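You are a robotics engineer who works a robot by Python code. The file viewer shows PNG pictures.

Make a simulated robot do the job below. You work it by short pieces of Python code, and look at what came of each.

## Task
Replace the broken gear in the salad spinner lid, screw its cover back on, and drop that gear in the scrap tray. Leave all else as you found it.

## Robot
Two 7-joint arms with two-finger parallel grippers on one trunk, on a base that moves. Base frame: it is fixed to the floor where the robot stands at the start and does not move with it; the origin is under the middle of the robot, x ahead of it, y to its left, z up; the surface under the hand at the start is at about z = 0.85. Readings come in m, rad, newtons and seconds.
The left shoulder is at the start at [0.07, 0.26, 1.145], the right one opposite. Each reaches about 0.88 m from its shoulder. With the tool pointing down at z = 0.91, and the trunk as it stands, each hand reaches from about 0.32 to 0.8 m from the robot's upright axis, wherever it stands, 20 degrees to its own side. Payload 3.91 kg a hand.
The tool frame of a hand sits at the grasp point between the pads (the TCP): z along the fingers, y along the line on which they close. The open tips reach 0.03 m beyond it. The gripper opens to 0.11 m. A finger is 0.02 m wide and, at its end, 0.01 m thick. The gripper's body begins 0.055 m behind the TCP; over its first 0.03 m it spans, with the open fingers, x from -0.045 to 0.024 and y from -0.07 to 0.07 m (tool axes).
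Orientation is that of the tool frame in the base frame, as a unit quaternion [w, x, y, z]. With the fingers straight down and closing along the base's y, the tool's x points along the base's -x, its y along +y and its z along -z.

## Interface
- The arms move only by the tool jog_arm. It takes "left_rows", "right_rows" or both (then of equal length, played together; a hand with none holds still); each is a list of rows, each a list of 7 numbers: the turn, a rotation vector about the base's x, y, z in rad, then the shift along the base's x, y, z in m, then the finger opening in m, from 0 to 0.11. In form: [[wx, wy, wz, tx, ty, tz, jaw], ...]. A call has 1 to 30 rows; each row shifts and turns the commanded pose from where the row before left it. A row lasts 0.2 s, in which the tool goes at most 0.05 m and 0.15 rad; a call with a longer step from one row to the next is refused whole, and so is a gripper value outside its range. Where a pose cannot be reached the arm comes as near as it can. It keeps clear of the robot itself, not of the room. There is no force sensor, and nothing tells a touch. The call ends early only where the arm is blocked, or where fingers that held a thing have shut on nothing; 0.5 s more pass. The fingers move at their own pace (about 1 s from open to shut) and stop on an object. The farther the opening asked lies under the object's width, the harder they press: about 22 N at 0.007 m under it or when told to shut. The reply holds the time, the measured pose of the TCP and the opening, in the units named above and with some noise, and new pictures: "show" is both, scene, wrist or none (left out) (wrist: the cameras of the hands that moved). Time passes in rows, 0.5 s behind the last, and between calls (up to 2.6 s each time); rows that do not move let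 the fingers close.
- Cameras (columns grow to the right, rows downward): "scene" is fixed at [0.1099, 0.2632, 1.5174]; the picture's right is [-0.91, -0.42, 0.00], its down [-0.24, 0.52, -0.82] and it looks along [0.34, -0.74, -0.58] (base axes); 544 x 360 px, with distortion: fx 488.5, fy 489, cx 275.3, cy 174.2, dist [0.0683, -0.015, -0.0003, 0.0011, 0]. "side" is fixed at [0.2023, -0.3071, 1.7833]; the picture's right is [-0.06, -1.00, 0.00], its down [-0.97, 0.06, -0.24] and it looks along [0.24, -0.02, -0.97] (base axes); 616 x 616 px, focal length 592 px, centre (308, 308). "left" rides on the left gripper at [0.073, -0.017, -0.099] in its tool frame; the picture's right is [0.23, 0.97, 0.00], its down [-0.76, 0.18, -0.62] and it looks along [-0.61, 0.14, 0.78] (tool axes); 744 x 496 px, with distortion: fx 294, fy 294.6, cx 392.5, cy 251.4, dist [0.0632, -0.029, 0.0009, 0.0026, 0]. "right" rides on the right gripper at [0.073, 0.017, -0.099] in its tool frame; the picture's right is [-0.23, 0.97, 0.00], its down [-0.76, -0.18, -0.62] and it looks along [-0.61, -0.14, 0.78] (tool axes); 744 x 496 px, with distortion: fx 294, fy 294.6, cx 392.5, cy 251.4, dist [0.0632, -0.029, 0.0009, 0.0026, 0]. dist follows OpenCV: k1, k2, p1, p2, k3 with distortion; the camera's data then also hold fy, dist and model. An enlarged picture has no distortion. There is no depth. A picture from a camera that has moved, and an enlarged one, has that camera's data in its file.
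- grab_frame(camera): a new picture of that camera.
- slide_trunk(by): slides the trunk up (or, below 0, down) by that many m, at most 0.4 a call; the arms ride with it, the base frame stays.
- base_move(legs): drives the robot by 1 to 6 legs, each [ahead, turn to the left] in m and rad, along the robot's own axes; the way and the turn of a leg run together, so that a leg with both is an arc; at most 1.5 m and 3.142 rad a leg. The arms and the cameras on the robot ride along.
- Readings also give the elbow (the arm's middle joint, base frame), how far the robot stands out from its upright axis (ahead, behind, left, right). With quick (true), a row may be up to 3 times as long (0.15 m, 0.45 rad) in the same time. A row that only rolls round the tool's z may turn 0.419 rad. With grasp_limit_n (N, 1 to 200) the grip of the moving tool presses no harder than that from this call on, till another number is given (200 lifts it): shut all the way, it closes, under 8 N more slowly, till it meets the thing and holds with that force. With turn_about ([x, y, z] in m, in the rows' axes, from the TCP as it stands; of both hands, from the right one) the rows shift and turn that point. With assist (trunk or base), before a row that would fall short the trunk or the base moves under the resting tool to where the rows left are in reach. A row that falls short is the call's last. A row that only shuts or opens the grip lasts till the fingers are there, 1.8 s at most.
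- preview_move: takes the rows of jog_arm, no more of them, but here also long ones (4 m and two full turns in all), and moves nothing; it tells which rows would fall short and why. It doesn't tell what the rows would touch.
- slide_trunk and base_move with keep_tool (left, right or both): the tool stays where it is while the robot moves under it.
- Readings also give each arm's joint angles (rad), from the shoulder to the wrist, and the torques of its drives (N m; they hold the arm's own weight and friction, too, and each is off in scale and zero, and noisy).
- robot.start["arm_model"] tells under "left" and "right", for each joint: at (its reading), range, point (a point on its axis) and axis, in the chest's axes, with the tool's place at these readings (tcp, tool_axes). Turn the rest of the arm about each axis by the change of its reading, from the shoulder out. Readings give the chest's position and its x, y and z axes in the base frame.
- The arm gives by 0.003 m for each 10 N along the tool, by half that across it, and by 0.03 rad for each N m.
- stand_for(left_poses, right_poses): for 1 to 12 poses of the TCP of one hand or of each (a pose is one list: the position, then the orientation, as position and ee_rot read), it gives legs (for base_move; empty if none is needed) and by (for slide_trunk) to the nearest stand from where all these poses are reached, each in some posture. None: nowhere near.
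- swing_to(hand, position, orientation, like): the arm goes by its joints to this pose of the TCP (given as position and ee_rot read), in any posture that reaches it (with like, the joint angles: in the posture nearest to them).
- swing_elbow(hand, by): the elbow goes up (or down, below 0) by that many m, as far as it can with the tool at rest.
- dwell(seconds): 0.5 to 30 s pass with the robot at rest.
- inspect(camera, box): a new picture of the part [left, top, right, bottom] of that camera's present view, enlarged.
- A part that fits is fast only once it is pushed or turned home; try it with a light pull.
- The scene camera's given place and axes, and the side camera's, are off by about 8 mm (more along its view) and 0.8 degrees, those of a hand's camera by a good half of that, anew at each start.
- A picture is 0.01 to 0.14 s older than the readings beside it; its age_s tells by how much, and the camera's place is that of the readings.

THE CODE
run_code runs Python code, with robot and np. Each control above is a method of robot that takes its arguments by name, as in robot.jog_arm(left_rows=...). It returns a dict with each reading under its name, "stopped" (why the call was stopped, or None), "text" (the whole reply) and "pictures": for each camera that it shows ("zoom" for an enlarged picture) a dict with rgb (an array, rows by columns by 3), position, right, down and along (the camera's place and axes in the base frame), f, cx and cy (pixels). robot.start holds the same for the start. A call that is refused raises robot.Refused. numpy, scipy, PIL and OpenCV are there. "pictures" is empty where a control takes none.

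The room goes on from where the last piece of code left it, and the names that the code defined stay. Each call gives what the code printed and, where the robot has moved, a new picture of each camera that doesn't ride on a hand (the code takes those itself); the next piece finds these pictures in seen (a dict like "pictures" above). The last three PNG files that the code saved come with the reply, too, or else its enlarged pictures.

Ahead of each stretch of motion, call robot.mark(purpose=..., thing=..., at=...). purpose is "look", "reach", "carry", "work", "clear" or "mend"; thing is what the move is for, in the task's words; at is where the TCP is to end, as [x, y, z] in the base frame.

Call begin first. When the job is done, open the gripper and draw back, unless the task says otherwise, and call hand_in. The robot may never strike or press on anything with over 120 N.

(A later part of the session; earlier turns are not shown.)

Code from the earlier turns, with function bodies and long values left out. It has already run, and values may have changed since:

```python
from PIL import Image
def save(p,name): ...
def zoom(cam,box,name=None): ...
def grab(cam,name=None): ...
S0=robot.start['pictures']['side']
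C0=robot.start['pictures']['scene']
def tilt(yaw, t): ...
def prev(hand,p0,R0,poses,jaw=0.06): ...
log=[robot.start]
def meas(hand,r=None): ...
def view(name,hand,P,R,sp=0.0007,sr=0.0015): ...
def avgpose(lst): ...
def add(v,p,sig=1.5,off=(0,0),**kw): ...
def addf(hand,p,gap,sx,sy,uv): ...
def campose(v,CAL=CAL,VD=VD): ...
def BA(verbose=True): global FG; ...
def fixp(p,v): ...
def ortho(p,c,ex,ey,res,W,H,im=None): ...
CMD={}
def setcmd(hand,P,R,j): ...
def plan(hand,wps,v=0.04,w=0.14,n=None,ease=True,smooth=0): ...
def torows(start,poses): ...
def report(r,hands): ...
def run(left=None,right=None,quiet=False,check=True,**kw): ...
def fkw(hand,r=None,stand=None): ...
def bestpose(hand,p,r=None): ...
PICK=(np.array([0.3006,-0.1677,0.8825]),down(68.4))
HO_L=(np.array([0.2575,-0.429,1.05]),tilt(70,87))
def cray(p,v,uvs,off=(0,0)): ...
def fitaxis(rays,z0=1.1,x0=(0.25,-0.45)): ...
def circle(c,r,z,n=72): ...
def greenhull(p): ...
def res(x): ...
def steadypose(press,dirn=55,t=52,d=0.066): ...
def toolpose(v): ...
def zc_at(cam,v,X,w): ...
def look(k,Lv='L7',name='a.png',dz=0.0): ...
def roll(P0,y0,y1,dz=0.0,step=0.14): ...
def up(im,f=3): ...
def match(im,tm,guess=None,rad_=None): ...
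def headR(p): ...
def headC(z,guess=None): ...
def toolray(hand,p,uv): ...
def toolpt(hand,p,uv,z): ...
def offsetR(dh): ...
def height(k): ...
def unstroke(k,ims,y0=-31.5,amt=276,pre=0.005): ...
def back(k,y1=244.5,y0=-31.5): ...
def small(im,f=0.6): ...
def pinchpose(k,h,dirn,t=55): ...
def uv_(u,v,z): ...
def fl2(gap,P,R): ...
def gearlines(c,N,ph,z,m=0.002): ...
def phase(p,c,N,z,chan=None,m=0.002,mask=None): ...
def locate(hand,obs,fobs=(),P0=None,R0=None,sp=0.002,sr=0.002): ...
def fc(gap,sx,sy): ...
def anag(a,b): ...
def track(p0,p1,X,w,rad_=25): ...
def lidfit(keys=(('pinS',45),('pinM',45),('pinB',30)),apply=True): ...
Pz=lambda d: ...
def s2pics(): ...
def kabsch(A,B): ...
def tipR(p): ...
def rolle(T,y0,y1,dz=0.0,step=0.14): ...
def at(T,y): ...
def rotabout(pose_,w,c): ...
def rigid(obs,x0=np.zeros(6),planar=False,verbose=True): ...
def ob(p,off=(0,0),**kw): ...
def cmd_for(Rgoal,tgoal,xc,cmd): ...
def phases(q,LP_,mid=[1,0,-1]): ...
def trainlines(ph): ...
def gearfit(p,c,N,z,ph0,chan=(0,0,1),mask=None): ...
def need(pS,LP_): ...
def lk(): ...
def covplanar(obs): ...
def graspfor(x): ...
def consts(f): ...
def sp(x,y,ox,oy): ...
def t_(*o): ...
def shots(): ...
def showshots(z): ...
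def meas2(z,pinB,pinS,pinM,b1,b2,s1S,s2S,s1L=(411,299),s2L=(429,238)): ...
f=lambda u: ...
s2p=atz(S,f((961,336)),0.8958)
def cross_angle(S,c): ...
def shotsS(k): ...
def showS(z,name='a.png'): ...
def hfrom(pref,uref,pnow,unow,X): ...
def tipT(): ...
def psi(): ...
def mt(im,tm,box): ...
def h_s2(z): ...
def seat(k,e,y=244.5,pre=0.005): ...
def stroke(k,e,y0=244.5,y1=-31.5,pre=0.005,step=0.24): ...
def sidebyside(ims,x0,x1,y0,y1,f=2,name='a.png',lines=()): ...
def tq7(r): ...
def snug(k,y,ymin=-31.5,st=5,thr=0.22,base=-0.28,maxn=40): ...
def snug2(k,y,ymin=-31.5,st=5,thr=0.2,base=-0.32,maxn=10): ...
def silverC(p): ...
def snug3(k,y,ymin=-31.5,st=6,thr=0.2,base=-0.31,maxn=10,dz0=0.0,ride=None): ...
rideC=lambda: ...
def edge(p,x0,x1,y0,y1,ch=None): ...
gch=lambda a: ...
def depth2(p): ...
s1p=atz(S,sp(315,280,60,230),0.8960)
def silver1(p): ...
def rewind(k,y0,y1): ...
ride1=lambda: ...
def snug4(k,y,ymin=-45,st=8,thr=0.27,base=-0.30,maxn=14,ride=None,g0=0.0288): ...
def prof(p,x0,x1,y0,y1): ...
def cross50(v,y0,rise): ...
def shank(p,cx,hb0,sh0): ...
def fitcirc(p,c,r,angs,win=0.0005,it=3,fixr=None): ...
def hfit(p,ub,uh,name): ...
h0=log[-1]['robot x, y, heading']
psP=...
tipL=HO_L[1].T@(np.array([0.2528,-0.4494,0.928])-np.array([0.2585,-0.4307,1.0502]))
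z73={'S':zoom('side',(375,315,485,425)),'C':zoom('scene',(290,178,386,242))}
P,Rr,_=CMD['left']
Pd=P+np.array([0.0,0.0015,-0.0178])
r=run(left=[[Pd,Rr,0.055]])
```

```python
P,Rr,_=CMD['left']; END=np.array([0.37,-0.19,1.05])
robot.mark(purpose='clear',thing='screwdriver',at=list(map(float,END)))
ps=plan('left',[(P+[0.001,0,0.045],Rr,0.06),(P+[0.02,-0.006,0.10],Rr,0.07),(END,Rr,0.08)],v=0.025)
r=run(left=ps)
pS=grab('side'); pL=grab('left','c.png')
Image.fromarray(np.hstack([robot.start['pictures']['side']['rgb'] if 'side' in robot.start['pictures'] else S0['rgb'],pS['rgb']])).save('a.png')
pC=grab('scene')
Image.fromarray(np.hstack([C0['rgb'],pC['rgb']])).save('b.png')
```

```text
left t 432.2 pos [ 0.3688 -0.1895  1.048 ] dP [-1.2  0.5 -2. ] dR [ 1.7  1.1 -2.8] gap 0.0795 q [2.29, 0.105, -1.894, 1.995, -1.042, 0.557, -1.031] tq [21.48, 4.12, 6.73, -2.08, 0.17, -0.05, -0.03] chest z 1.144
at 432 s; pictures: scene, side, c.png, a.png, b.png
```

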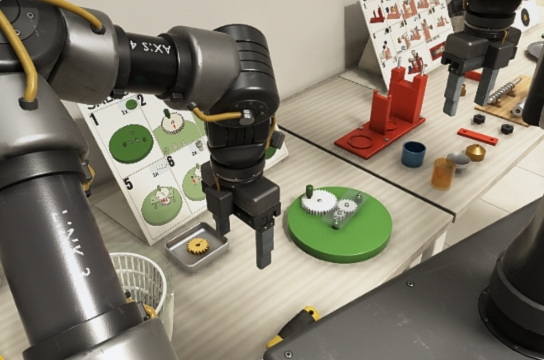

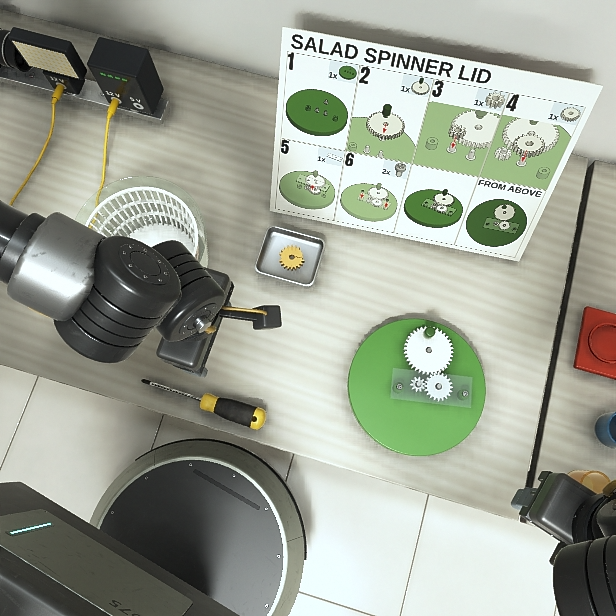

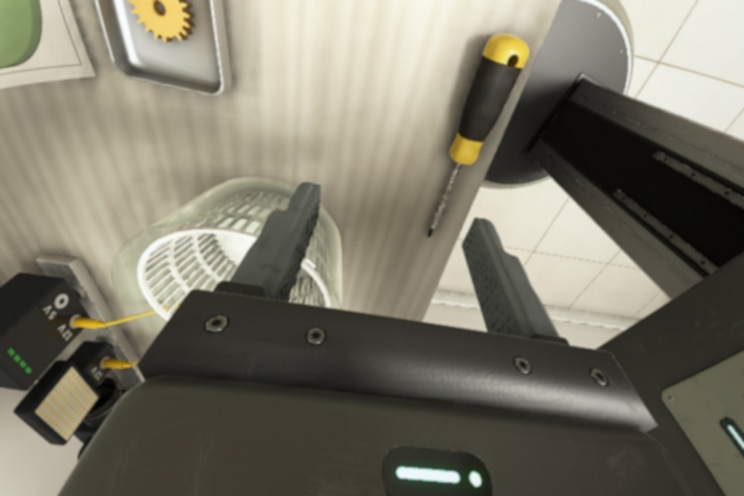

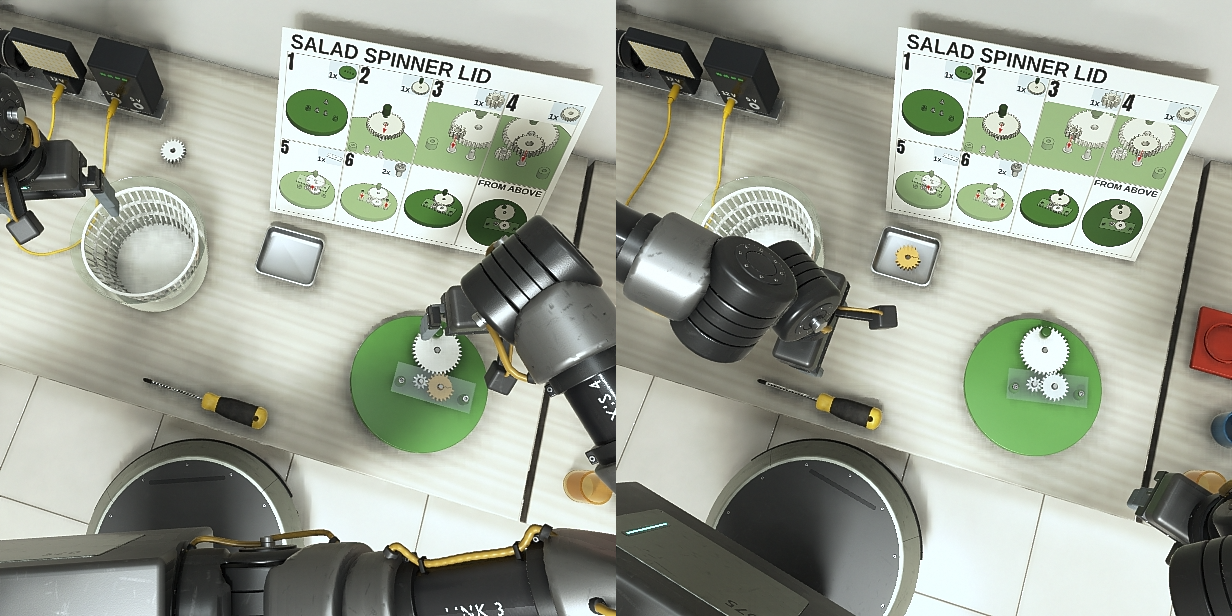

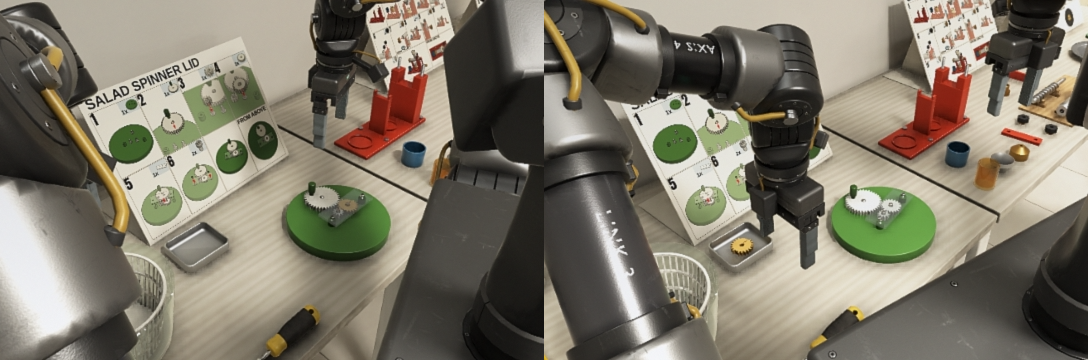

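```python
zF={'C1':zc_at('scene','scene',s1p+[0,0,0.002],30),'C2':zc_at('scene','scene',s2p+[0,0,0.002],30)}
o=[hfit(fixp(zF['C1'],'scene'),(257,263),(260,232),'s1 end'),hfit(fixp(zF['C2'],'scene'),(268,266),(272,236),'s2 end')]
Image.fromarray(np.hstack([zF['C1']['rgb'],zF['C2']['rgb']])).save('a.png')
```

```text
s1 end rb 7.98 rh 4.48 res 0.03 0.04 h 4.730 lat 0.00 | fixed r h 4.888
s2 end rb 8.00 rh 4.47 res 0.03 0.07 h 4.725 lat 0.02 | fixed r h 4.867
at 432 s; pictures: a.png
```

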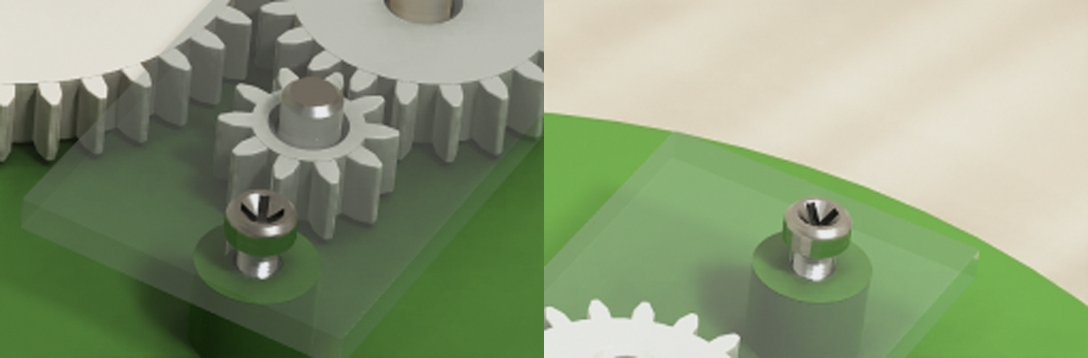

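Request:
hand_in()

```text
Handed in.
```

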